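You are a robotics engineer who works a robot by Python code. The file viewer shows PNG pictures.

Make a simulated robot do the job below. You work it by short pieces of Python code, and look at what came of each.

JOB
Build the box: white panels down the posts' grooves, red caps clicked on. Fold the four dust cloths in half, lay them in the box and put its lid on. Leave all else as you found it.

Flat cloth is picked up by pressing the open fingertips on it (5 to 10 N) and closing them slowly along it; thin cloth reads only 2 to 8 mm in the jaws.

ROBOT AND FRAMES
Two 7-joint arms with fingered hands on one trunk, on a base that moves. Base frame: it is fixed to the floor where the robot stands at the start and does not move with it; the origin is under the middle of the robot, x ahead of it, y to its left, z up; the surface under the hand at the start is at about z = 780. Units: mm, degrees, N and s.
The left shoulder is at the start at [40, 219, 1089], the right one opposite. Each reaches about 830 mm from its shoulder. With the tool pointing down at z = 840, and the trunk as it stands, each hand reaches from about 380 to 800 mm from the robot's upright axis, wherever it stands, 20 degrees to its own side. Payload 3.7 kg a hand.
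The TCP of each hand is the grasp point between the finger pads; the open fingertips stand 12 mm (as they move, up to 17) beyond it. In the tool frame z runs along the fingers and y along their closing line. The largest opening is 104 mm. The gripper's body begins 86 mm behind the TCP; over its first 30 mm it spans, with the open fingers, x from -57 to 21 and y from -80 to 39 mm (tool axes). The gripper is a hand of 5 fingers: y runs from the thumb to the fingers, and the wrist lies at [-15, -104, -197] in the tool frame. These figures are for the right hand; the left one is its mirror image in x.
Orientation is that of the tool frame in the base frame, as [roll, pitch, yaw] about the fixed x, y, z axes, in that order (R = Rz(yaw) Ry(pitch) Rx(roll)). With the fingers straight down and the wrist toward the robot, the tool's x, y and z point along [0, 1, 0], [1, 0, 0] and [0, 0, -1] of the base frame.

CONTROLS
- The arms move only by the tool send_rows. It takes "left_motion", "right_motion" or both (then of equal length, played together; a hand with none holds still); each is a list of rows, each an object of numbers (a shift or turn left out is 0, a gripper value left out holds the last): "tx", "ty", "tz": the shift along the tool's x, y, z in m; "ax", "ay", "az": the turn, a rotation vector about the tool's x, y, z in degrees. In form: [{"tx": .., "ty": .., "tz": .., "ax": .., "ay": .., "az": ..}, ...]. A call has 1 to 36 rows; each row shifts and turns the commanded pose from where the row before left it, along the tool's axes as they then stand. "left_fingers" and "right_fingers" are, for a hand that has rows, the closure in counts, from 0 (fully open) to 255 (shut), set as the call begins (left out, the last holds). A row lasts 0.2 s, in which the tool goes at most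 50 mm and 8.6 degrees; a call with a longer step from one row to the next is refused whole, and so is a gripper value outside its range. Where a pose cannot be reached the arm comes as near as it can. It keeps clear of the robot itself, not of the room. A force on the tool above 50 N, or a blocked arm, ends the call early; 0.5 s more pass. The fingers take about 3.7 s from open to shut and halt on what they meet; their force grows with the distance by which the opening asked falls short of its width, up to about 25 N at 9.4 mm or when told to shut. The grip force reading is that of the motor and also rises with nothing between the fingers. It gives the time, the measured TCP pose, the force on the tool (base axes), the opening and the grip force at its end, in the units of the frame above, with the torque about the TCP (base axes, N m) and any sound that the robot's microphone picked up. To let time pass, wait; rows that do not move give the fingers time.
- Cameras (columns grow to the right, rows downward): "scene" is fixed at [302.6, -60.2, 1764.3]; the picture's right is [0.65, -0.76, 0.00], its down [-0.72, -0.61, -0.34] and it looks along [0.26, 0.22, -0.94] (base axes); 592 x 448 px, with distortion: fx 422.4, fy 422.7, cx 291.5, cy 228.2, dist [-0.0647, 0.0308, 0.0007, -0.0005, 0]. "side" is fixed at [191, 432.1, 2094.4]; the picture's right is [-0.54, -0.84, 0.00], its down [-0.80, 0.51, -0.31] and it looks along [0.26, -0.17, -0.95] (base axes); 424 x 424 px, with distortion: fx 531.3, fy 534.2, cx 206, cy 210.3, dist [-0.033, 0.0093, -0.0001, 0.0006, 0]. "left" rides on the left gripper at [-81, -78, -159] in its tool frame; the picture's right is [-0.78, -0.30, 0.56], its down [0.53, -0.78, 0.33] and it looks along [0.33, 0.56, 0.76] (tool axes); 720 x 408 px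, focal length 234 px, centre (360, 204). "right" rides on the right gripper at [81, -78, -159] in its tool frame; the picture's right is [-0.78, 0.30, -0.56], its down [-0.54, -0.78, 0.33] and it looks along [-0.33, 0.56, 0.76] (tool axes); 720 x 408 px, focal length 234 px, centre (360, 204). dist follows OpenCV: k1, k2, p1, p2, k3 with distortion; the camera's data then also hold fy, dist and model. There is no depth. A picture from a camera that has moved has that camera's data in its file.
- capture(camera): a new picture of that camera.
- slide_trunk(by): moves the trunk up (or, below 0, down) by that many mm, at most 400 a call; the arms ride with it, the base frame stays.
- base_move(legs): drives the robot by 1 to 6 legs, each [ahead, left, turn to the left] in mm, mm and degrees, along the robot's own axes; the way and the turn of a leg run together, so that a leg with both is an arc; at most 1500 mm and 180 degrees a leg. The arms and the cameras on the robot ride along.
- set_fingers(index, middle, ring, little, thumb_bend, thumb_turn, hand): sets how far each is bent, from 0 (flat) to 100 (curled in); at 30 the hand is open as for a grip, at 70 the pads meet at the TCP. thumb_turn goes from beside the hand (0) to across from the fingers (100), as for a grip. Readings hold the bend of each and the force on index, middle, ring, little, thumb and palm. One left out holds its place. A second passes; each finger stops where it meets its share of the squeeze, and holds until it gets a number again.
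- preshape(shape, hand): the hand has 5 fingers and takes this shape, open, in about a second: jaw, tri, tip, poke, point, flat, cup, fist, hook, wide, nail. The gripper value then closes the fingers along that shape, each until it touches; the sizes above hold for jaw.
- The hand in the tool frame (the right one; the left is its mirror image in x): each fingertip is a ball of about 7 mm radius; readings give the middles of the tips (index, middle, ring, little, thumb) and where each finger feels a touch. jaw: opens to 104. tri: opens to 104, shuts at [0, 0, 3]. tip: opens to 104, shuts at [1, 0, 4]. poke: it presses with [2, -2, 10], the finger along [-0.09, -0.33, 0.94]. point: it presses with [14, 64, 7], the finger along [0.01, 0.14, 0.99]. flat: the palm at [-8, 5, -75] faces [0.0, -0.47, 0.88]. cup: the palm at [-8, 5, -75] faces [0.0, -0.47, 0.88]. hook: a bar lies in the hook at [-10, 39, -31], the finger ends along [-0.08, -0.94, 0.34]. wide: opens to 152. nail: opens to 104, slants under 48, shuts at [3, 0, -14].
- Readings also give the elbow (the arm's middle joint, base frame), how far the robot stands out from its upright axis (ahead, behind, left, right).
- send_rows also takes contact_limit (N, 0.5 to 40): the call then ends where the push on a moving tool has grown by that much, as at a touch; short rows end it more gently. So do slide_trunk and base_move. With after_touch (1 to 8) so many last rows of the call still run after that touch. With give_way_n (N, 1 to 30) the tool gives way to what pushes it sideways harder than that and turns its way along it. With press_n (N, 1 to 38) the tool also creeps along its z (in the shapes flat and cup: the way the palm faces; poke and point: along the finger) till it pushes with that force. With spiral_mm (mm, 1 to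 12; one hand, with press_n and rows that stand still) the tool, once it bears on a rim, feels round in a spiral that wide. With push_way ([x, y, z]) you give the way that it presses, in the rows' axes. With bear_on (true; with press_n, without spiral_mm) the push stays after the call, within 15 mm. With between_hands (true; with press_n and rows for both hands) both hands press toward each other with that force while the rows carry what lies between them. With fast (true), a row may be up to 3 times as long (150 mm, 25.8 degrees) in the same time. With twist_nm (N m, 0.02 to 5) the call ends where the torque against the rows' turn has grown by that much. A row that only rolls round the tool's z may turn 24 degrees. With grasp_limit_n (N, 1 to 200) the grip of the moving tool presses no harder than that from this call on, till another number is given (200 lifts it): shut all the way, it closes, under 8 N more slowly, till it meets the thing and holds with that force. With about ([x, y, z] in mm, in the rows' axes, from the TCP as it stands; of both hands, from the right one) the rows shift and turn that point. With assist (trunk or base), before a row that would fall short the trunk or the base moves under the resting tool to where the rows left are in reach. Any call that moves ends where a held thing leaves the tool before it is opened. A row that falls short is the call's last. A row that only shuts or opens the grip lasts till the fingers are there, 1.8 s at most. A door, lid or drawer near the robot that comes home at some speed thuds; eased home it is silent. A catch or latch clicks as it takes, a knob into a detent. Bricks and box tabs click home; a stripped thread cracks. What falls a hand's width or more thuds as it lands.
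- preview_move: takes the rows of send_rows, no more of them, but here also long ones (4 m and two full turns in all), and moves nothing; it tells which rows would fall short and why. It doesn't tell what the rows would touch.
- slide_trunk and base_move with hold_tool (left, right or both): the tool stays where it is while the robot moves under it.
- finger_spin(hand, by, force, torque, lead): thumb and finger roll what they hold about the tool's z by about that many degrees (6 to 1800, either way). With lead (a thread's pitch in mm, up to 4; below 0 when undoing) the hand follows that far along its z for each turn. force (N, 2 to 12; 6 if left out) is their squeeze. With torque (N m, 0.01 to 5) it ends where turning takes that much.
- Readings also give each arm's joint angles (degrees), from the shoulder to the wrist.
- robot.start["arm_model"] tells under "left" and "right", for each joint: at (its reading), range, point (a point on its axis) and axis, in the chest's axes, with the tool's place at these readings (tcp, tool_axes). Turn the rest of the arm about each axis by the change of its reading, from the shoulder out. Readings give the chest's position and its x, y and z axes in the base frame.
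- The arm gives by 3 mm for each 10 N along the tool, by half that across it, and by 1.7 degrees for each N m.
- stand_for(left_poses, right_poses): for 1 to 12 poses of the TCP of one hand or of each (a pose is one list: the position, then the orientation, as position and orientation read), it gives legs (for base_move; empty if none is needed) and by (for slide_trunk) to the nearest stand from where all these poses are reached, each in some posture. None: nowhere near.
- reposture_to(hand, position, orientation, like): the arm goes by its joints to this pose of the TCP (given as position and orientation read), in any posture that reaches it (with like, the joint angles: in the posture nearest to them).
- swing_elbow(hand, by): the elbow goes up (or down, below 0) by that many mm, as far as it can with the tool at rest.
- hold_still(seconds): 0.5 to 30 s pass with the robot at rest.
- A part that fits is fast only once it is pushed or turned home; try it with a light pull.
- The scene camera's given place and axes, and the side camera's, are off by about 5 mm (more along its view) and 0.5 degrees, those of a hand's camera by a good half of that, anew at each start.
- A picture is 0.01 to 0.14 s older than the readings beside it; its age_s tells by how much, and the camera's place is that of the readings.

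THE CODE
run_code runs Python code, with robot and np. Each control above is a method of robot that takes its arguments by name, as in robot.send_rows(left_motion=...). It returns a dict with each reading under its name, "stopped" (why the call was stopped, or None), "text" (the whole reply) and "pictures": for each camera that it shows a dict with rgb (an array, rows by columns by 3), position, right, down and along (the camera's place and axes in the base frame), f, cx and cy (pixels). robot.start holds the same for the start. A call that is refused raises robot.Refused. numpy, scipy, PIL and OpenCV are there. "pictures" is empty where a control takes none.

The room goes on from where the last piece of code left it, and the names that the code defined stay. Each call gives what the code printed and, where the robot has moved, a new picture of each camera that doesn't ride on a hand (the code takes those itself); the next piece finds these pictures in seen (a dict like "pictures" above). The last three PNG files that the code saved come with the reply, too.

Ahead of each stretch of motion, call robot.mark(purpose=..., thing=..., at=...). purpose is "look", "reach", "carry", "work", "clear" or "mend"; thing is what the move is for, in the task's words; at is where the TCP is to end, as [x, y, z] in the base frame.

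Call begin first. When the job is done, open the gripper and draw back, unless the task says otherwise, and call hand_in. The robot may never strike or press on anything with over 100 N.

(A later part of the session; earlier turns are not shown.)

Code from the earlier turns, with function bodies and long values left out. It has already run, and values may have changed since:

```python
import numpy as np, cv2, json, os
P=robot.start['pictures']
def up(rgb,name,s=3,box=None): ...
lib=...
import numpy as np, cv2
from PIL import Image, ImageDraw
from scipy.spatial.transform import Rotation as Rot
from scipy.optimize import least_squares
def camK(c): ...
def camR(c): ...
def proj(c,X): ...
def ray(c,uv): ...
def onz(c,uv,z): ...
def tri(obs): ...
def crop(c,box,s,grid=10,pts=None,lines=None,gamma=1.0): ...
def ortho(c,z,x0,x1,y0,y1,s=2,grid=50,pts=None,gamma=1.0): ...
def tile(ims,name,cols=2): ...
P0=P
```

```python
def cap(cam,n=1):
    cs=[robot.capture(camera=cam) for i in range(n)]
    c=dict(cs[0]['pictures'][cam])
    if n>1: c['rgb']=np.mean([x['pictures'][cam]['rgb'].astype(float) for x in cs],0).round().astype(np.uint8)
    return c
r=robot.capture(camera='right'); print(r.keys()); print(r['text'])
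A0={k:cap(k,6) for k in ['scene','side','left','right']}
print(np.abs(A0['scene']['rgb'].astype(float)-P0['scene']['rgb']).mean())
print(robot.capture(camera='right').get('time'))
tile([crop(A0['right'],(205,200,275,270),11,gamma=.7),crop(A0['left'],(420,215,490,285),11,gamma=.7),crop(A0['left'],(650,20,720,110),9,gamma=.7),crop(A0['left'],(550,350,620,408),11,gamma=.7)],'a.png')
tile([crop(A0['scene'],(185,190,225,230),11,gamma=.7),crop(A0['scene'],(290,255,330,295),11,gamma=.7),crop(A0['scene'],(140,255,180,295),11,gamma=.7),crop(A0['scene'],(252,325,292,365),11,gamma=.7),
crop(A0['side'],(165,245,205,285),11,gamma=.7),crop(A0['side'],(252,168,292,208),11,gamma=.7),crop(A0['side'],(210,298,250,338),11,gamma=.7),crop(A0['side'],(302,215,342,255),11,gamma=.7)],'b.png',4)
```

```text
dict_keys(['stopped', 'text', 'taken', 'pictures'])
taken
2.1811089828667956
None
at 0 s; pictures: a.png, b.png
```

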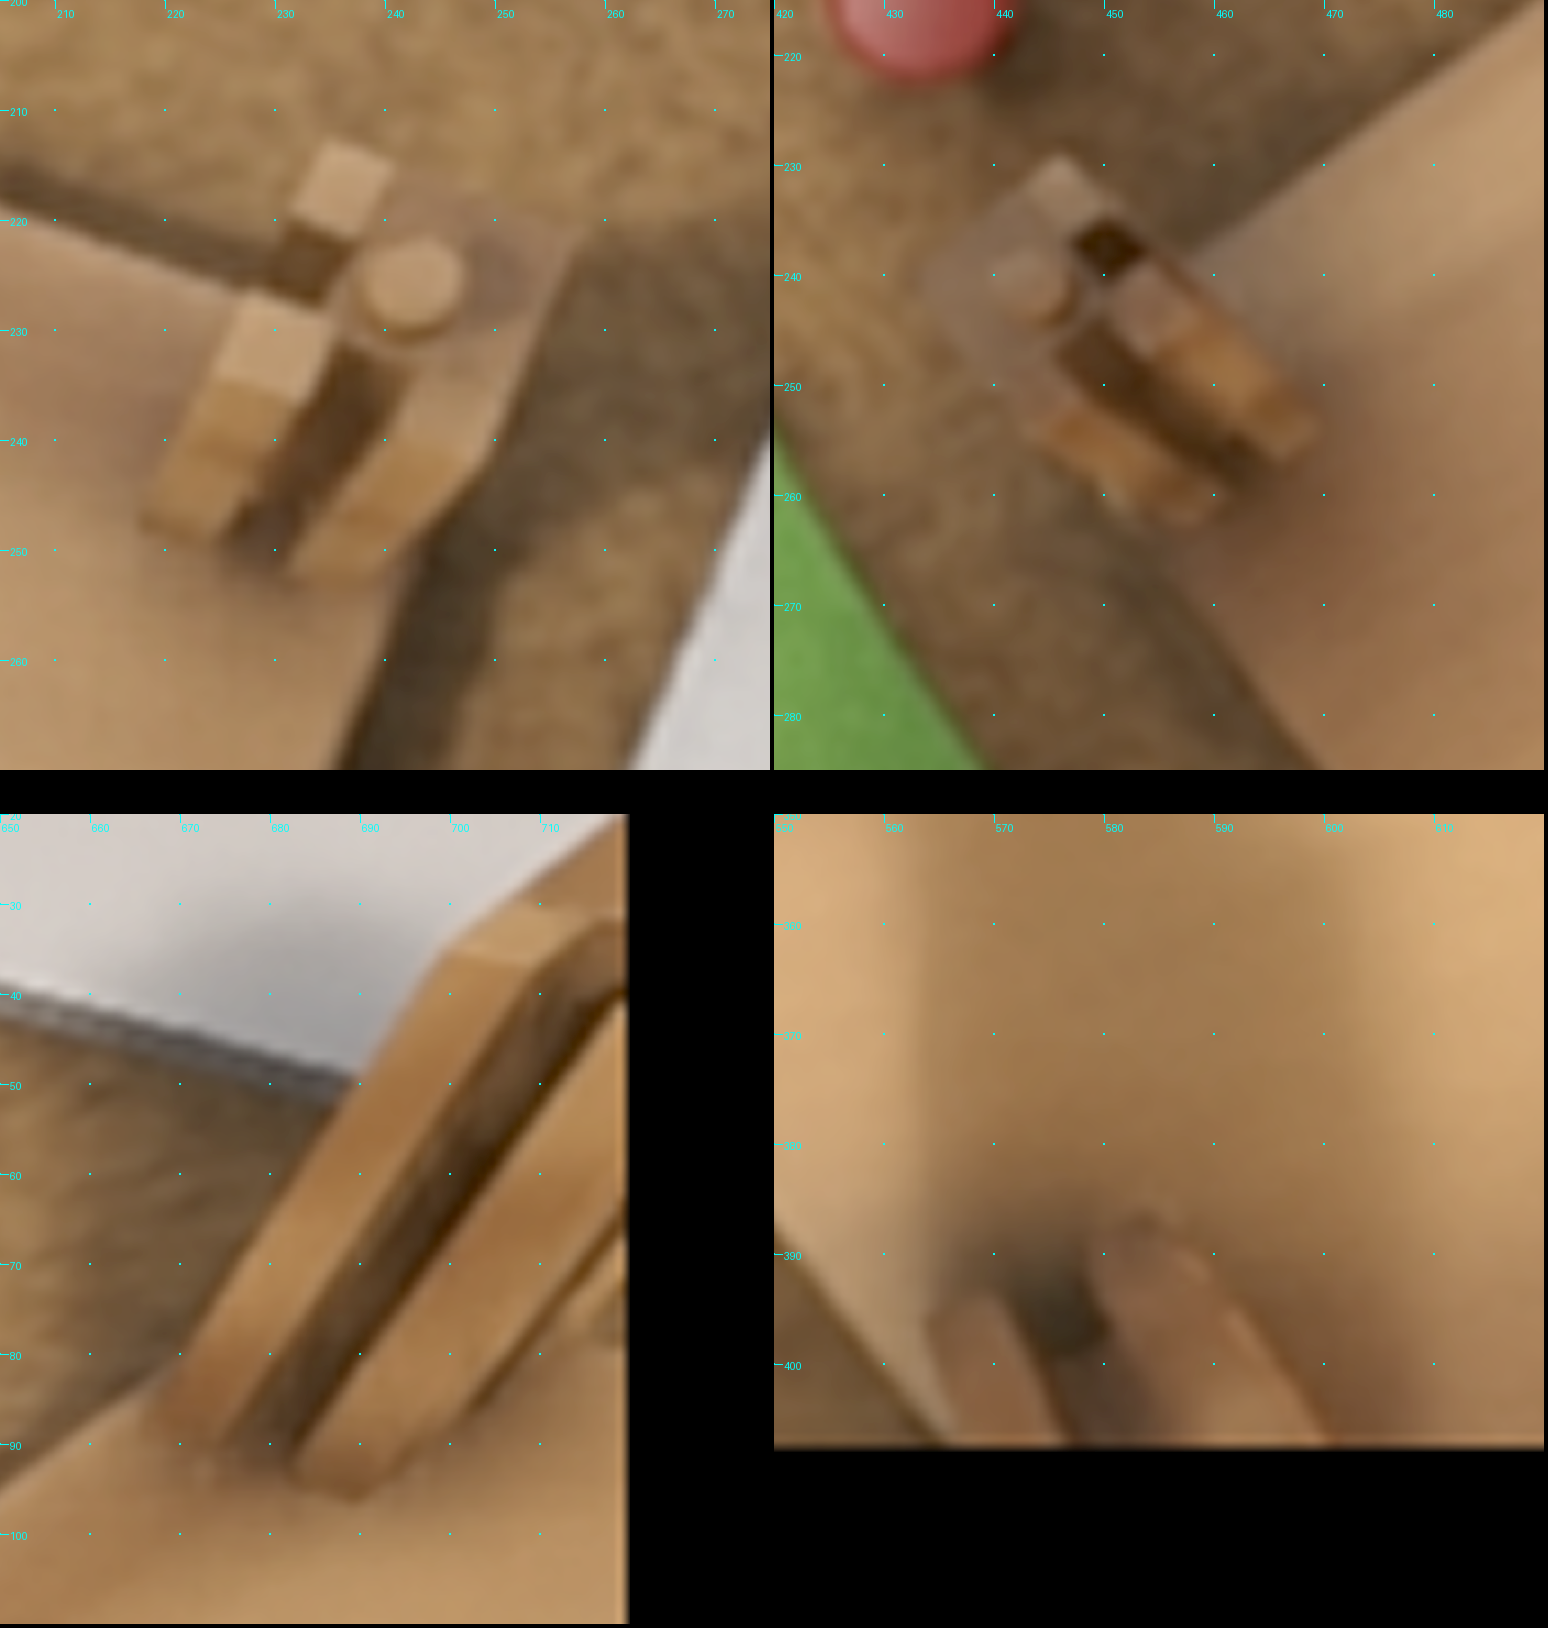

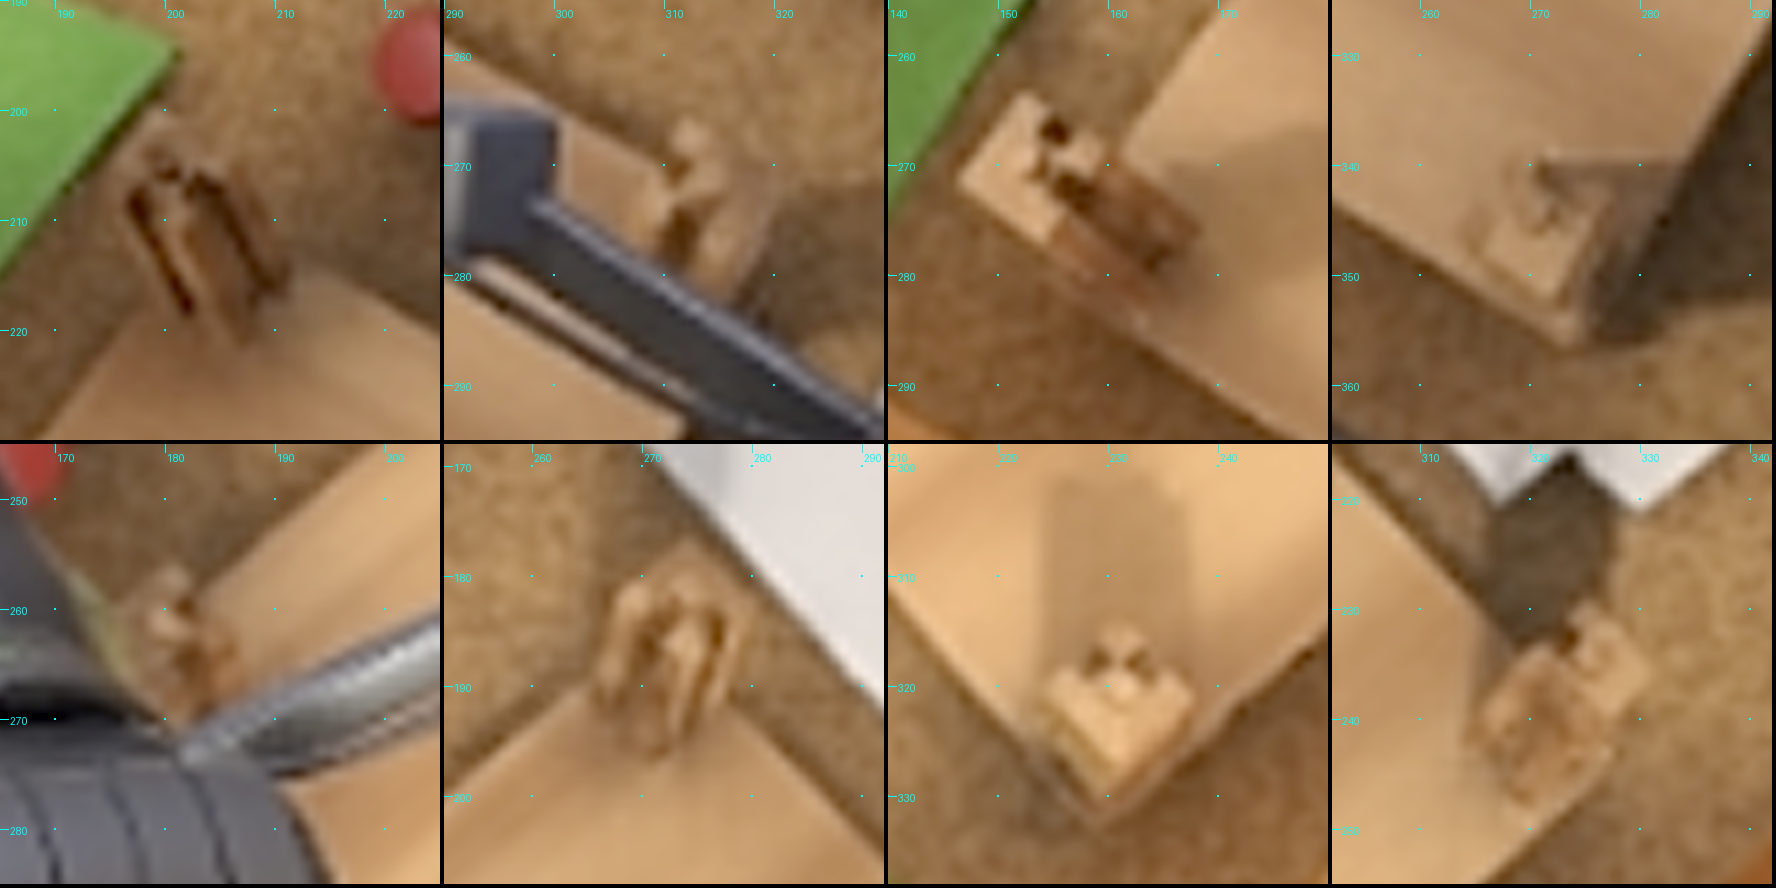

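```python
def s3(x,y): return ((x+.5)/3-.5,(y+.5)/3-.5)
def s25(x,y): return ((x+.5)/2.5-.5,(y+.5)/2.5-.5)
F={
'pur_FL':dict(scene=s3(571,224),side=s3(21,741)),
'pur_FR':dict(scene=s3(785,335),side=s3(253,562),left=s25(867,379)),
'pur_NR':dict(scene=s3(624,546),left=s25(1002,585)),
'pur_NL':dict(side=s3(190,973),left=s25(762,776)),
'grn_FR':dict(scene=s3(604,585),left=s25(1043,624)),
'grn_FL':dict(side=s3(227,1003),left=s25(783,821)),
'grn_NR':dict(scene=s3(416,826),side=s3(658,1047)),
'grn_NL':dict(scene=s3(191,675),side=s3(418,1263)),
'pnk_NR':dict(scene=s3(361,397),side=s3(151,1015),left=s25(731,808)),
'blu_FR':dict(side=s3(188,1044),left=s25(750,852)),
'blu_FL':dict(scene=s3(143,315),left=s25(560,993)),
'rack_NR':dict(scene=s3(997,757),side=s3(750,511),left=s25(1523,159),right=s25(655,472)),
'lid_a':dict(scene=s3(1082,734),side=s3(750,436),left=s25(1505,68),right=s25(760,435)),
'lid_b':dict(scene=s3(1118,726),side=s3(754,404),left=s25(1506,24),right=s25(801,425)),
'lid_c':dict(scene=s3(1275,822),side=s3(874,314)),
'lid_d':dict(scene=s3(1287,860),side=s3(907,317),right=s25(985,558)),
'lid_f':dict(scene=s3(1076,1174),side=s3(1111,566)),
'lid_h':dict(scene=s3(898,1019),right=s25(540,955)),
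'tab_FR':dict(scene=s3(1430,590),side=s3(712,120),right=s25(1014,318)),
'tab_NR':dict(scene=s3(1092,1290),side=s3(1202,590)),
'p1L':dict(scene=s3(790,523),side=s3(499,596),left=s25(1066,341)),
'p1R':dict(scene=s3(971,620),side=s3(649,471),left=s25(1313,116),right=s25(601,240)),
'p2L':dict(scene=s3(814,487),side=s3(470,563),left=s25(1033,309)),
'p2R':dict(scene=s3(995,583),side=s3(620,440),left=s25(1257,98),right=s25(633,194)),
'p3L':dict(scene=s3(773,420),side=s3(381,578),left=s25(934,349)),
'p3R':dict(scene=s3(1087,585),side=s3(645,368),right=s25(768,223)),
'p4L':dict(scene=s3(798,387),side=s3(355,545),left=s25(912,323)),
'p4R':dict(scene=s3(1109,549),side=s3(617,339),right=s25(785,185)),
}
def showF(F,A,name,cams,cols=10,h=9,s=9):
    ims=[]
    for k,o in F.items():
        for cam in cams:
            if cam in o:
                u,v=o[cam]; im=crop(A[cam],(u-h,v-h,u+h,v+h),s,grid=0,pts=[(u,v)],gamma=.7)
                ImageDraw.Draw(im).text((2,2),f'{k} {cam}',fill=(0,255,255)); ims.append(im)
    tile(ims,name,cols)
showF(F,A0,'a.png',['scene','side'],cols=9,s=10)
showF(F,A0,'b.png',['left','right'],cols=9,s=10)
for k,o in F.items():
    X,r=tri([(A0[c],uv) for c,uv in o.items()]); print(k,X,r)
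```

```text
pur_FL [732.5 680.  801.8] [ 0.3 -0.3  0.2  0.3]
pur_FR [769.6 444.2 793.6] [ 0.1  1.1 -1.3  1.6  0.2 -1.7]
pur_NR [526.9 412.5 789.3] [-0.1 -0.4  0.3  0.1]
pur_NL [490.4 651.3 791.5] [ 0.1  0.1 -0.  -0.1]
grn_FR [489.2 398.1 792.3] [ 0.  -0.4  0.2  0.1]
grn_FL [453.4 637.1 792.5] [ 0.1  0.1 -0.  -0.1]
grn_NR [241.3 365.  792.6] [-0.4  0.8 -0.6 -0.6]
grn_NL [205.2 607.8 787.1] [-0.3  0.5 -0.4 -0.4]
pnk_NR [480.1 694.9 787.8] [ 1.5  0.8 -0.5 -0.1 -0.7  0.7]
blu_FR [444.6 679.8 786.7] [-0.2 -0.4  0.1  0.3]
blu_FL [409.1 938.  779.1] [ 0.5 -0.6  0.2  0.5]
rack_NR [593.7  46.6 771.7] [ 3.3  1.1 -3.7 -2.   2.   0.9 -2.1 -1. ]
lid_a [655.6   7.3 768.9] [ 2.8  0.6 -4.5 -1.6  1.9 -0.2 -3.   0.1]
lid_b [679.8 -11.7 771.5] [ 2.9  0.6 -5.  -1.5  2.2 -0.2 -3.4 -0.1]
lid_c [ 671.8 -146.8  818. ] [-0.9  1.  -0.8 -1.4]
lid_d [ 657.3 -173.9  803.9] [-0.6  1.9 -1.4 -0.6  0.4 -0.6]
lid_f [ 371.8 -188.1  792.7] [-1.1  1.9 -1.9 -1.9]
lid_h [380.2 -23.1 802.1] [ 2.4 -0.1 -0.8  0.2]
tab_FR [ 933.6 -143.3  790.5] [ 0.7  3.  -1.9  0.5  0.4 -1.6]
tab_NR [ 316.1 -247.2  779.2] [-1.5  2.9 -3.1 -2.7]
p1L [608.1 291.1 860.5] [-0.8  0.3 -3.2  1.2  1.7 -1.3]
p1R [645.7 124.4 847.6] [ 2.9  0.8 -4.6 -0.8  1.2 -1.2 -2.3  0.9]
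p2L [643.9 296.  862.1] [-0.4  0.6 -2.8  1.4  1.3 -1.4]
p2R [683.2 130.4 847.6] [ 2.8  0.5 -4.8 -0.6  1.6 -1.4 -2.6  0.9]
p3L [669.3 362.2 863.7] [-0.2  0.2 -1.6  1.7  0.9 -1.4]
p3R [715.3  70.3 866. ] [ 1.6  2.3 -0.2 -0.9 -1.3 -0.9]
p4L [706.  367.2 862.8] [-0.1  0.5 -2.   2.1  0.9 -1.8]
p4R [751.3  76.2 866. ] [ 1.5  2.1 -0.3 -0.7 -1.1 -0.9]
at 0 s; pictures: a.png, b.png
```

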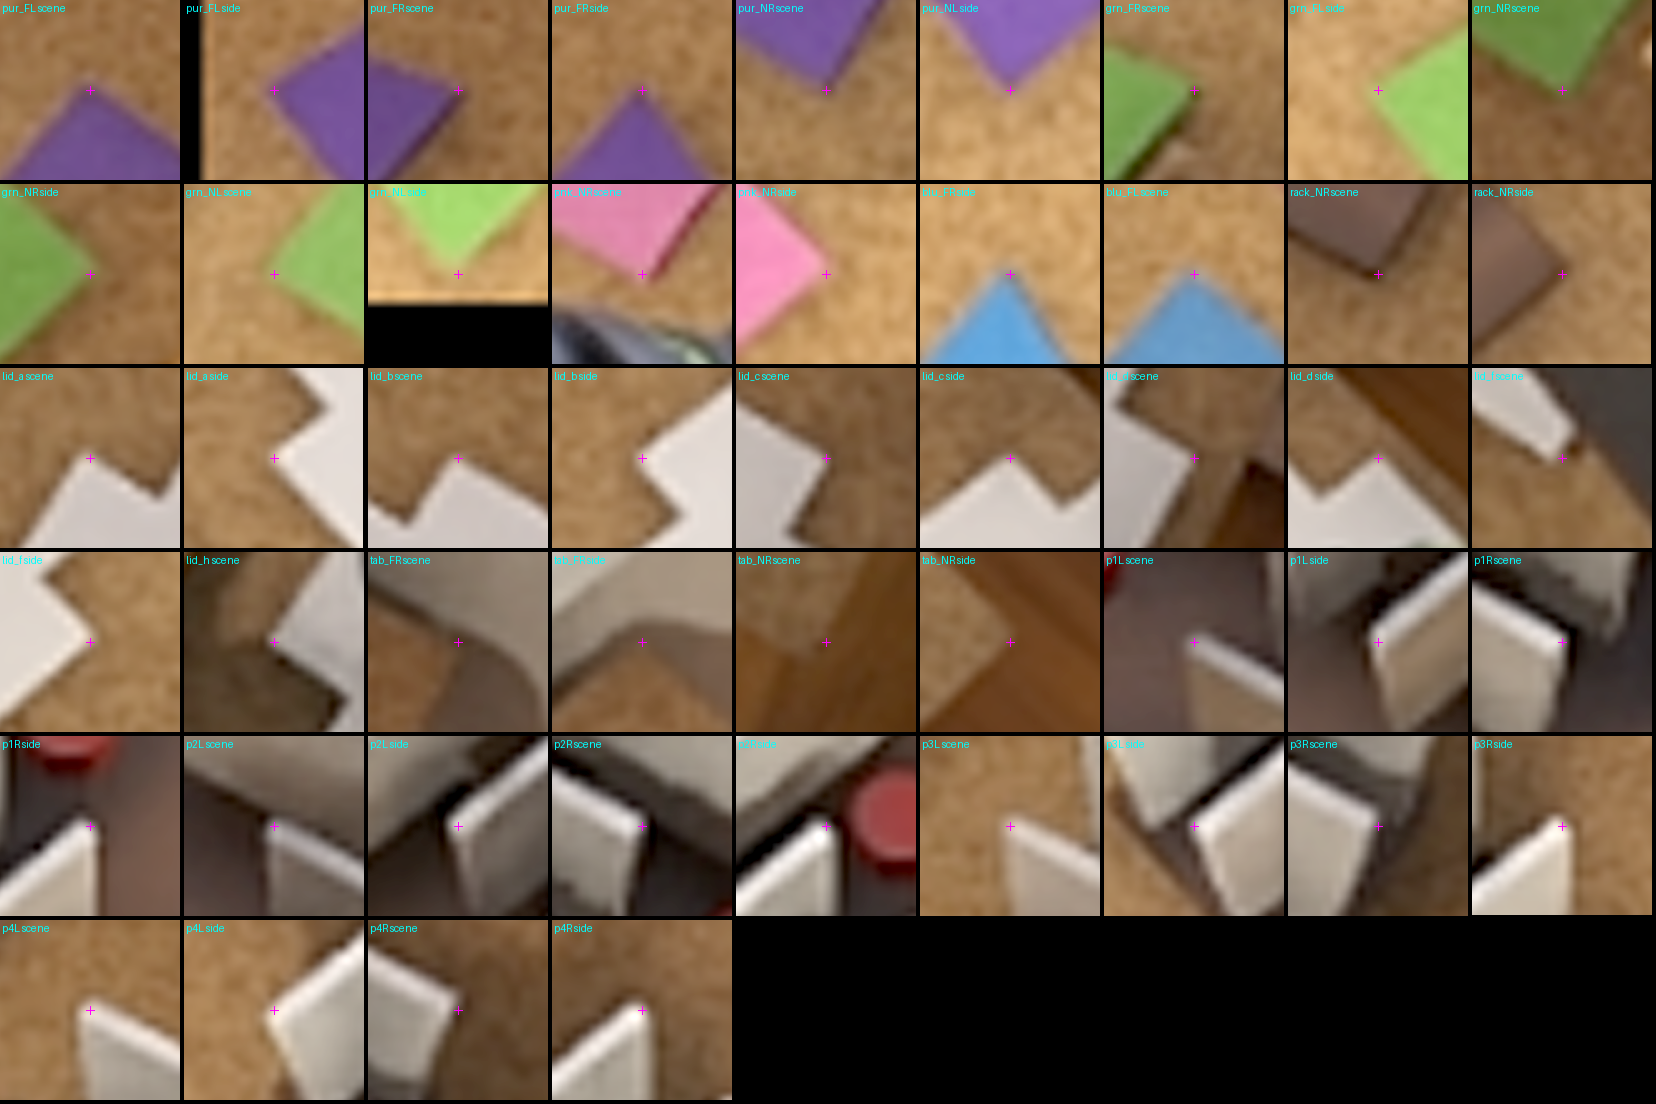

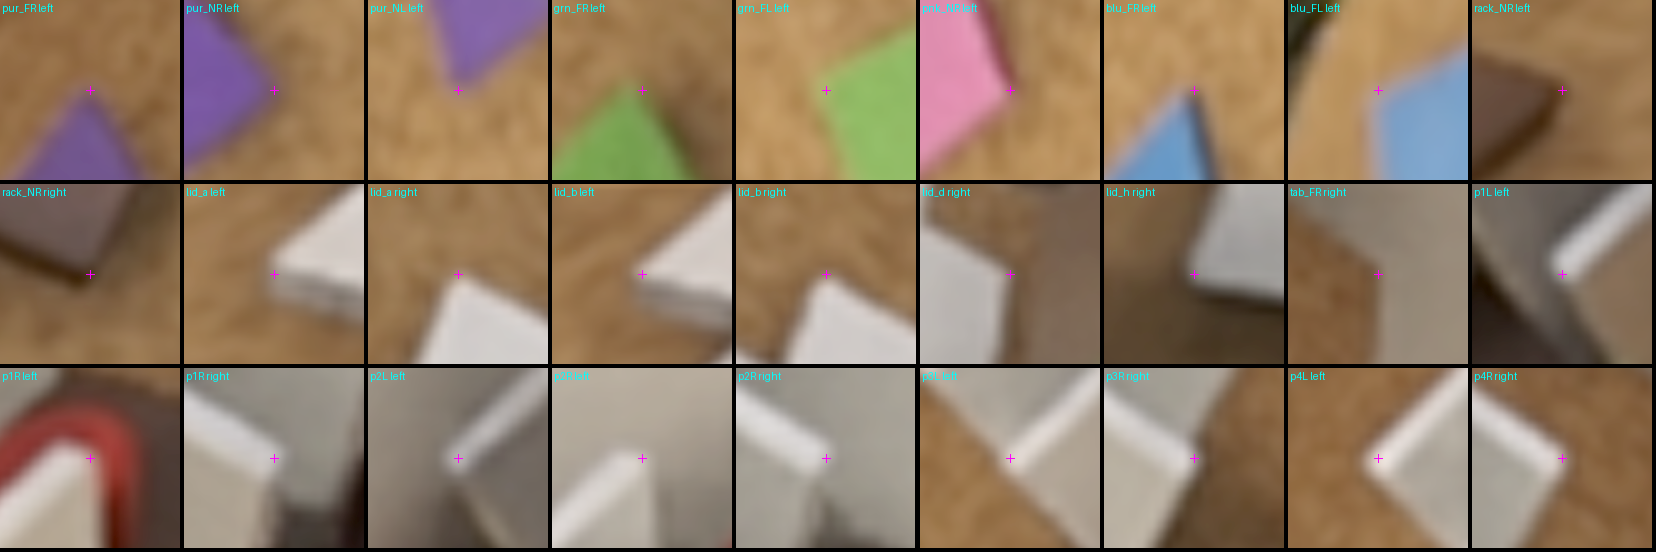

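```python
adj={('pur_FL','scene'):(-.1,-.8),('pur_FL','side'):(-.4,.1),('pur_FR','side'):(0,-.3),('pur_FR','scene'):(.2,0),('pur_NR','scene'):(0,.2),('pur_NL','side'):(0,.5),('grn_NR','scene'):(.2,.4),('grn_NR','side'):(.4,0),
('grn_NL','scene'):(-.4,0),('grn_NL','side'):(-.4,-.2),('pnk_NR','scene'):(.6,.8),('blu_FR','side'):(0,-.4),('blu_FL','scene'):(-.2,-.5),('rack_NR','scene'):(0,-.2),
('lid_a','scene'):(-.3,-.5),('lid_b','side'):(-.3,0),('lid_b','scene'):(-.1,-.2),('lid_c','side'):(0,-.2),('lid_d','side'):(0,-.3),('lid_f','scene'):(-.4,.3),('lid_f','side'):(.3,0),('lid_h','scene'):(-.3,0),
('tab_NR','scene'):(-1.5,1.5),('tab_NR','side'):(0,-.3),
('p1L','scene'):(-.4,-.3),('p1L','side'):(-.5,-.5),('p1R','scene'):(.2,-.1),('p1R','side'):(.1,-.3),('p2L','scene'):(-.4,-.2),('p2L','side'):(-.6,-.5),('p2R','scene'):(.1,-.1),('p2R','side'):(.1,-.3),
('p3L','scene'):(-.3,-.3),('p3L','side'):(-.2,-.3),('p3R','scene'):(-.1,-.8),('p3R','side'):(.3,-.3),('p4L','scene'):(-.6,-.3),('p4L','side'):(-.5,0),('p4R','scene'):(0,-.8),('p4R','side'):(.2,-.4),
('pur_FR','left'):(-.2,-.2),('pur_NR','left'):(0,-.2),('pur_NL','left'):(0,.5),('grn_FR','left'):(-.5,-1),('grn_FL','left'):(-1,-.6),('blu_FR','left'):(-.6,-.3),('blu_FL','left'):(-1,0),('rack_NR','left'):(0,-.3),('rack_NR','right'):(-.4,-.2),
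('lid_a','left'):(-.5,-1),('lid_b','left'):(-.4,-.3),('lid_a','right'):(-.3,-.1),('lid_b','right'):(-.4,-.1),('lid_d','right'):(0,-.2),('lid_h','right'):(-.6,.3),('tab_FR','right'):(0,-.6),
('p1L','left'):(-.7,-.2),('p1R','left'):(-.7,-1.3),('p1R','right'):(.4,.2),('p2L','left'):(-.7,.4),('p2R','left'):(-1.2,-.6),('p2R','right'):(-.4,.4),('p3L','left'):(-.3,.4),('p3R','right'):(0,0),('p4L','left'):(-.7,.6),('p4R','right'):(-.1,.4)}
F2={k:{c:tuple(np.array(uv)+adj.get((k,c),(0,0))) for c,uv in o.items()} for k,o in F.items()}
def red_blobs(c,minA=15):
    rgb=c['rgb'].astype(float); m=((rgb[...,0]>1.9*rgb[...,1])&(rgb[...,0]>1.9*rgb[...,2])&(rgb[...,0]>70)&(abs(rgb[...,1]-rgb[...,2])<18)).astype(np.uint8)
    n,l,st,ce=cv2.connectedComponentsWithStats(m); return [(ce[i].round(1),st[i,4]) for i in range(1,n) if st[i,4]>minA]
def moved(c,p):
    d=dict(c); R=Rot.from_rotvec(np.radians(p[3:6])).as_matrix()   # in camera axes
    R0=camR(c); Rn=(R0.T@R).T
    d['position']=np.asarray(c['position'],float)+R0.T@p[:3]; d['right'],d['down'],d['along']=Rn; return d
cams=['scene','side','left','right']; keys=list(F2)
X0=np.array([tri([(A0[c],uv) for c,uv in F2[k].items()])[0] for k in keys])
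def res(p):
    C={c:moved(A0[c],p[6*i:6*i+6]) for i,c in enumerate(cams)}
    zt,zl,zp=p[24:27]; X=p[27:].reshape(-1,3); r=[]
    for k,x in zip(keys,X):
        for c,uv in F2[k].items(): r+=list((proj(C[c],x)-uv)/(1. if k[:3]=='tab' else .4))
        if k[:3] in('pur','grn','pnk','blu'): r.append((x[2]-zt-2)/1.5)
        if k[:3]=='tab': r.append((x[2]-zt)/.5)
        if k[:3]=='lid': r.append((x[2]-zl)/.3)
        if k[0]=='p' and k[1] in '1234': r.append((x[2]-zp)/.3)
    for i,c in enumerate(cams):
        s=[5,5,8,.5,.5,.5] if i<2 else [4,4,4,.45,.45,.45]
        r+=list(p[6*i:6*i+6]/s)
    r.append((zt-780)/5)
    return np.array(r)
sol=least_squares(res,np.r_[np.zeros(24),780,786,860,X0.ravel()],loss='soft_l1')
np.set_printoptions(precision=2)
print(sol.x[:24].reshape(4,6),sol.x[24:27],sol.cost)
dC={c:sol.x[6*i:6*i+6] for i,c in enumerate(cams)}
C0={c:moved(A0[c],dC[c]) for c in cams}
XF=dict(zip(keys,sol.x[27:].reshape(-1,3)))
for k in keys: print(k,XF[k],np.concatenate([proj(C0[c],XF[k])-uv for c,uv in F2[k].items()]))
for i in '1234':
    d=XF[f'p{i}L']-XF[f'p{i}R']; print(i,np.linalg.norm(d),np.degrees(np.arctan2(-d[0],d[1])),(XF[f'p{i}L']+XF[f'p{i}R'])/2)
```

```text
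[[ 4.82  0.36 -2.68 -0.13 -0.03  0.22]
 [-5.84  2.18  1.36  0.15 -0.02 -0.54]
 [ 2.14 -0.3  -5.58  0.21  0.19  0.07]
 [-3.24 -0.95  1.24  0.04 -0.19  0.1 ]] [781.05 782.66 855.8 ] 24.67517895150398
pur_FL [742.16 690.19 783.16] [-0.21  0.49 -0.19 -0.34]
pur_FR [778.93 445.44 783.3 ] [ 0.08  0.08 -0.07  0.04 -0.01  0.01]
pur_NR [528.83 409.91 783.03] [-0.04 -0.16  0.1   0.02]
pur_NL [491.47 656.69 783.04] [ 0.07  0.17 -0.04 -0.13]
grn_FR [492.28 396.4  783.49] [ 0.44 -0.03 -0.04  0.21]
grn_FL [455.3  642.06 785.38] [-0.21  0.27  0.32 -0.13]
grn_NR [242.77 365.   783.18] [-0.03  0.14 -0.13 -0.06]
grn_NL [206.47 609.41 782.86] [-0.15  0.11 -0.07 -0.16]
pnk_NR [481.8  697.85 781.14] [-0.03  0.11  0.06 -0.62 -0.29  0.19]
blu_FR [445.54 682.85 782.74] [-0.02 -0.17 -0.02  0.12]
blu_FL [410.   932.25 783.34] [-0.09 -0.05  0.1  -0.02]
rack_NR [586.69  47.66 785.34] [-0.14  0.2   0.58 -0.73  0.01  0.18 -0.01 -0.26]
lid_a [647.79   8.98 782.62] [-0.39 -0.11 -0.11 -0.25  0.04 -0.08  0.    0.09]
lid_b [672.55 -10.73 782.7 ] [-0.1  -0.19 -0.15 -0.18 -0.01  0.09  0.11  0.38]
lid_c [ 688.87 -156.53  782.67] [ 0.16 -0.01 -0.06  0.21]
lid_d [ 669.74 -181.45  782.67] [ 0.26 -0.05  0.23  0.29 -0.13 -0.13]
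lid_f [ 374.95 -193.19  782.63] [-0.3  -0.07  0.22 -0.38]
lid_h [377.56 -22.79 782.65] [ 0.1  -0.06 -0.02  0.03]
tab_FR [ 944.49 -145.03  781.  ] [-0.18  0.15  0.09  0.43  1.06 -0.69]
tab_NR [ 316.41 -249.26  781.03] [-0.57 -0.11  0.38 -0.75]
p1L [612.87 288.42 855.78] [-0.06 -0.11 -0.07  0.33  0.07 -0.22]
p1R [640.34 122.67 855.91] [ 0.04  0.37  0.03  0.08 -0.42  0.07  0.11  0.18]
p2L [649.86 294.   855.8 ] [ 0.31  0.01  0.15  0.49 -0.18 -0.06]
p2R [677.25 129.19 855.65] [-0.26  0.04 -0.24  0.38  0.32 -0.21  0.12 -0.49]
p3L [676.44 361.98 855.8 ] [ 0.32 -0.42  0.33  0.47 -0.07  0.02]
p3R [724.3   73.18 855.85] [ 0.2   0.13 -0.12 -0.29 -0.3   0.09]
p4L [712.88 367.97 855.81] [ 0.18 -0.38  0.02  0.67  0.13 -0.06]
p4R [760.83  78.92 855.82] [-0.01  0.04 -0.06 -0.18 -0.09  0.07]
1 168.01058663364026 9.411501254446026 [626.61 205.54 855.84]
2 167.07335006137603 9.436083982195901 [663.56 211.6  855.73]
3 292.7440099783987 9.407972597297283 [700.37 217.58 855.82]
4 292.9980818574863 9.419004567275882 [736.85 223.44 855.82]
at 0 s; pictures: none, as the robot has not moved
```

```python
# box frame: u = ahead (short direction), v = to the left (long direction)
def boxpt(B,su,sv,du,dv,z):
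    """post (su,sv) in +-1; du,dv measured outward from the post centre"""
    t=np.radians(B['th']);U=np.array([np.cos(t),np.sin(t)]);V=np.array([-np.sin(t),np.cos(t)])
    p=np.array([B['cx'],B['cy']])+su*(B['b']+du)*U+sv*(B['a']+dv)*V
    return np.array([p[0],p[1],z])
def ev(B,s): return eval(s,{},B) if isinstance(s,str) else s
obsB=[
('right',1,-1,0,0,'zp',(242.3,225.3)),('left',1,1,0,0,'zp',(443.2,241)),('side',-1,1,0,0,'zp',(231.3,320.3)),('side',1,1,0,0,'zp',(180.5,261)),('scene',1,-1,0,0,'zp',(313,271.5)),
('right',1,-1,'w','-w','zt',(235,212.8)),('right',1,-1,'g','-w','zt',(231.2,219)),('right',1,-1,'g','-d','zt',(237,221.7)),('right',1,-1,'w','w','zt',(258.3,221.2)),
('right',1,-1,'-w','w','zt',(248.8,242.2)),('right',1,-1,'-w','g','zt',(240.6,239.5)),
('right',1,-1,'-g','-w','zt',(227.3,226.2)),('right',1,-1,'-g','-g','zt',(235.3,229.3)),('right',1,-1,'-w','-g','zt',(231.7,236.8)),('right',1,-1,'-w','-w','zt',(224.3,234.3)),
('right',1,-1,'-w','-w','zb',(217.3,247.7)),('right',1,-1,'-w','-g','zb',(224.5,250)),('right',1,-1,'-w','g','zb',(231,252)),('right',1,-1,'-w','w','zb',(238.3,254)),
('left',1,-1,'w','-w','zt',(698.5,35.5)),('left',1,-1,'g','-w','zt',(708.7,36.8)),('left',1,-1,'w','-w','zb',(665.5,87)),('left',1,-1,'g','-w','zb',(674.5,90.5)),('left',1,-1,'-g','-w','zb',(682.5,93.5)),('left',1,-1,'-w','-w','zb',(690,96.5)),
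('left',1,1,'w','-w','zt',(446,228.7)),('left',1,1,'w','w','zt',(432.3,239.3)),('left',1,1,'-w','w','zt',(443.5,254.7)),('left',1,1,'-w','-w','zt',(458.5,243)),('left',1,1,'-w','-w','zb',(469.5,254)),('left',1,1,'-w','w','zb',(456.3,263.5)),
('left',-1,1,'w','w','zb',(563.5,396.5)),('left',-1,1,'w','g','zb',(570,393)),('left',-1,1,'w','-w','zb',(584,385.7)),
('scene',-1,1,'w','w','zt',(152.3,263.2)),('scene',-1,1,'-w','w','zt',(146,271.3)),('scene',-1,1,'-w','-w','zt',(154.3,277.3)),
('side',-1,1,'w','-w','zt',(231,313.8)),('side',-1,1,'-w','-w','zt',(237.8,320.7)),('side',-1,1,'w','w','zt',(224.2,320.3)),('side',-1,1,'-w','w','zt',(231,327.3)),
('side',-1,-1,'w','w','zt',(325.3,228.8)),('side',-1,-1,'-w','w','zt',(331.3,235.3)),('side',-1,-1,'-w','-w','zb',(319.7,247.7)),('side',-1,-1,'w','-w','zb',(314,241.5)),
('scene',-1,-1,'-w','w','zt',(273,353.5)),('scene',-1,-1,'w','w','zt',(278,344)),('scene',-1,-1,'-w','-w','zt',(264.5,348)),
]
Bk=['cx','cy','th','a','b','w','g','d','zt','zb','zp']; B0=[392,175,9,152,89,12,3,4,856,789,864]
def resB(p):
    B=dict(zip(Bk,p))
    return np.concatenate([proj(C0[c],boxpt(B,su,sv,ev(B,du),ev(B,dv),ev(B,z)))-uv for c,su,sv,du,dv,z,uv in obsB])
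s=least_squares(resB,B0,loss='soft_l1',f_scale=.5); B=dict(zip(Bk,s.x)); print({k:round(v,2) for k,v in B.items()})
for o,r in zip(obsB,s.fun.reshape(-1,2)):
    if abs(r).max()>.7: print(o,r)
def post_lines(B,su,sv,full=True):
    w,g,d=B['w'],B['g'],B['d']
    prof=[(w,w),(w,-w),(g,-w),(g,-d),(-g,-d),(-g,-w),(-w,-w),(-w,-g),(-d,-g),(-d,g),(-w,g),(-w,w),(w,w)]
    L=[[boxpt(B,su,sv,a,b,B['zt']) for a,b in prof]]
    if full: L.append([boxpt(B,su,sv,a,b,B['zb']) for a,b in prof])
    L.append([boxpt(B,su,sv,4*np.cos(t),4*np.sin(t),B['zp']) for t in np.linspace(0,2*np.pi,17)])
    return L
def box_lines(B,full=True): return sum([post_lines(B,a,b,full) for a in(1,-1) for b in (1,-1)],[])
L=box_lines(B)
tile([crop(C0['right'],(205,200,275,270),11,gamma=.7,lines=L),crop(C0['left'],(420,215,490,285),11,gamma=.7,lines=L),crop(C0['left'],(650,20,720,90),11,gamma=.7,lines=L),crop(C0['left'],(550,350,620,408),11,gamma=.7,lines=L)],'a.png')
tile([crop(C0['scene'],b,11,gamma=.7,lines=L) for b in[(185,190,225,230),(290,255,330,295),(140,255,180,295),(252,325,292,365)]]+[crop(C0['side'],b,11,gamma=.7,lines=L) for b in [(165,245,205,285),(252,168,292,208),(210,298,250,338),(302,215,342,255)]],'b.png',4)
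ims=[]
for cam,pts in dict(scene=[s3(753,494),s3(675,589),s3(796,660),s3(1028,624),s3(1106,938)],side=[s3(427,637),s3(497,738),s3(608,648),s3(643,439),s3(932,470)],left=[s25(1005,421),s25(1085,536),s25(1250,404),s25(1302,122)],right=[s25(200,299),s25(676,294),s25(850,691)]).items():
    for u,v in pts:
        h=12 if cam in('scene','side') else 28
        u=round(u);v=round(v)
        ims.append(crop(C0[cam],(u-h,v-h,u+h,v+h),170/h,grid=5 if h==12 else 10,gamma=.7))
tile(ims,'c.png',5)
```

```text
{'cx': np.float64(400.22), 'cy': np.float64(177.78), 'th': np.float64(8.84), 'a': np.float64(152.67), 'b': np.float64(79.89), 'w': np.float64(10.85), 'g': np.float64(3.86), 'd': np.float64(5.66), 'zt': np.float64(863.49), 'zb': np.float64(795.6), 'zp': np.float64(869.59)}
('side', -1, 1, 0, 0, 'zp', (231.3, 320.3)) [-6.05 -6.95]
('scene', 1, -1, 0, 0, 'zp', (313, 271.5)) [1.36 0.4 ]
('right', 1, -1, 'w', 'w', 'zt', (258.3, 221.2)) [-0.96  0.25]
('right', 1, -1, '-w', 'w', 'zb', (238.3, 254)) [-0.8  -0.15]
('left', 1, -1, 'g', '-w', 'zt', (708.7, 36.8)) [0.45 0.77]
('left', 1, -1, 'w', '-w', 'zb', (665.5, 87)) [0.43 1.22]
('left', 1, -1, 'g', '-w', 'zb', (674.5, 90.5)) [-1.08  0.19]
('left', 1, 1, '-w', '-w', 'zb', (469.5, 254)) [ 0.26 -0.99]
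('left', 1, 1, '-w', 'w', 'zb', (456.3, 263.5)) [ 0.46 -1.23]
('left', -1, 1, 'w', 'g', 'zb', (570, 393)) [0.02 0.97]
('left', -1, 1, 'w', '-w', 'zb', (584, 385.7)) [0.34 1.46]
('scene', -1, 1, 'w', 'w', 'zt', (152.3, 263.2)) [-0.13  0.98]
('scene', -1, 1, '-w', 'w', 'zt', (146, 271.3)) [ 12.06 -15.17]
('scene', -1, 1, '-w', '-w', 'zt', (154.3, 277.3)) [ 11.49 -16.26]
('side', -1, 1, 'w', '-w', 'zt', (231, 313.8)) [0.84 0.37]
('side', -1, 1, '-w', '-w', 'zt', (237.8, 320.7)) [-12.26 -13.76]
('side', -1, 1, '-w', 'w', 'zt', (231, 327.3)) [-12.54 -14.09]
('side', -1, -1, 'w', 'w', 'zt', (325.3, 228.8)) [0.93 0.92]
('side', -1, -1, '-w', 'w', 'zt', (331.3, 235.3)) [-11.41 -12.13]
('side', -1, -1, '-w', '-w', 'zb', (319.7, 247.7)) [-11.42 -11.36]
('side', -1, -1, 'w', '-w', 'zb', (314, 241.5)) [0.29 1.15]
('scene', -1, -1, '-w', 'w', 'zt', (273, 353.5)) [  9.69 -18.87]
('scene', -1, -1, 'w', 'w', 'zt', (278, 344)) [-0.81 -0.26]
('scene', -1, -1, '-w', '-w', 'zt', (264.5, 348)) [  9.38 -18.86]
at 0 s; pictures: a.png, b.png, c.png
```

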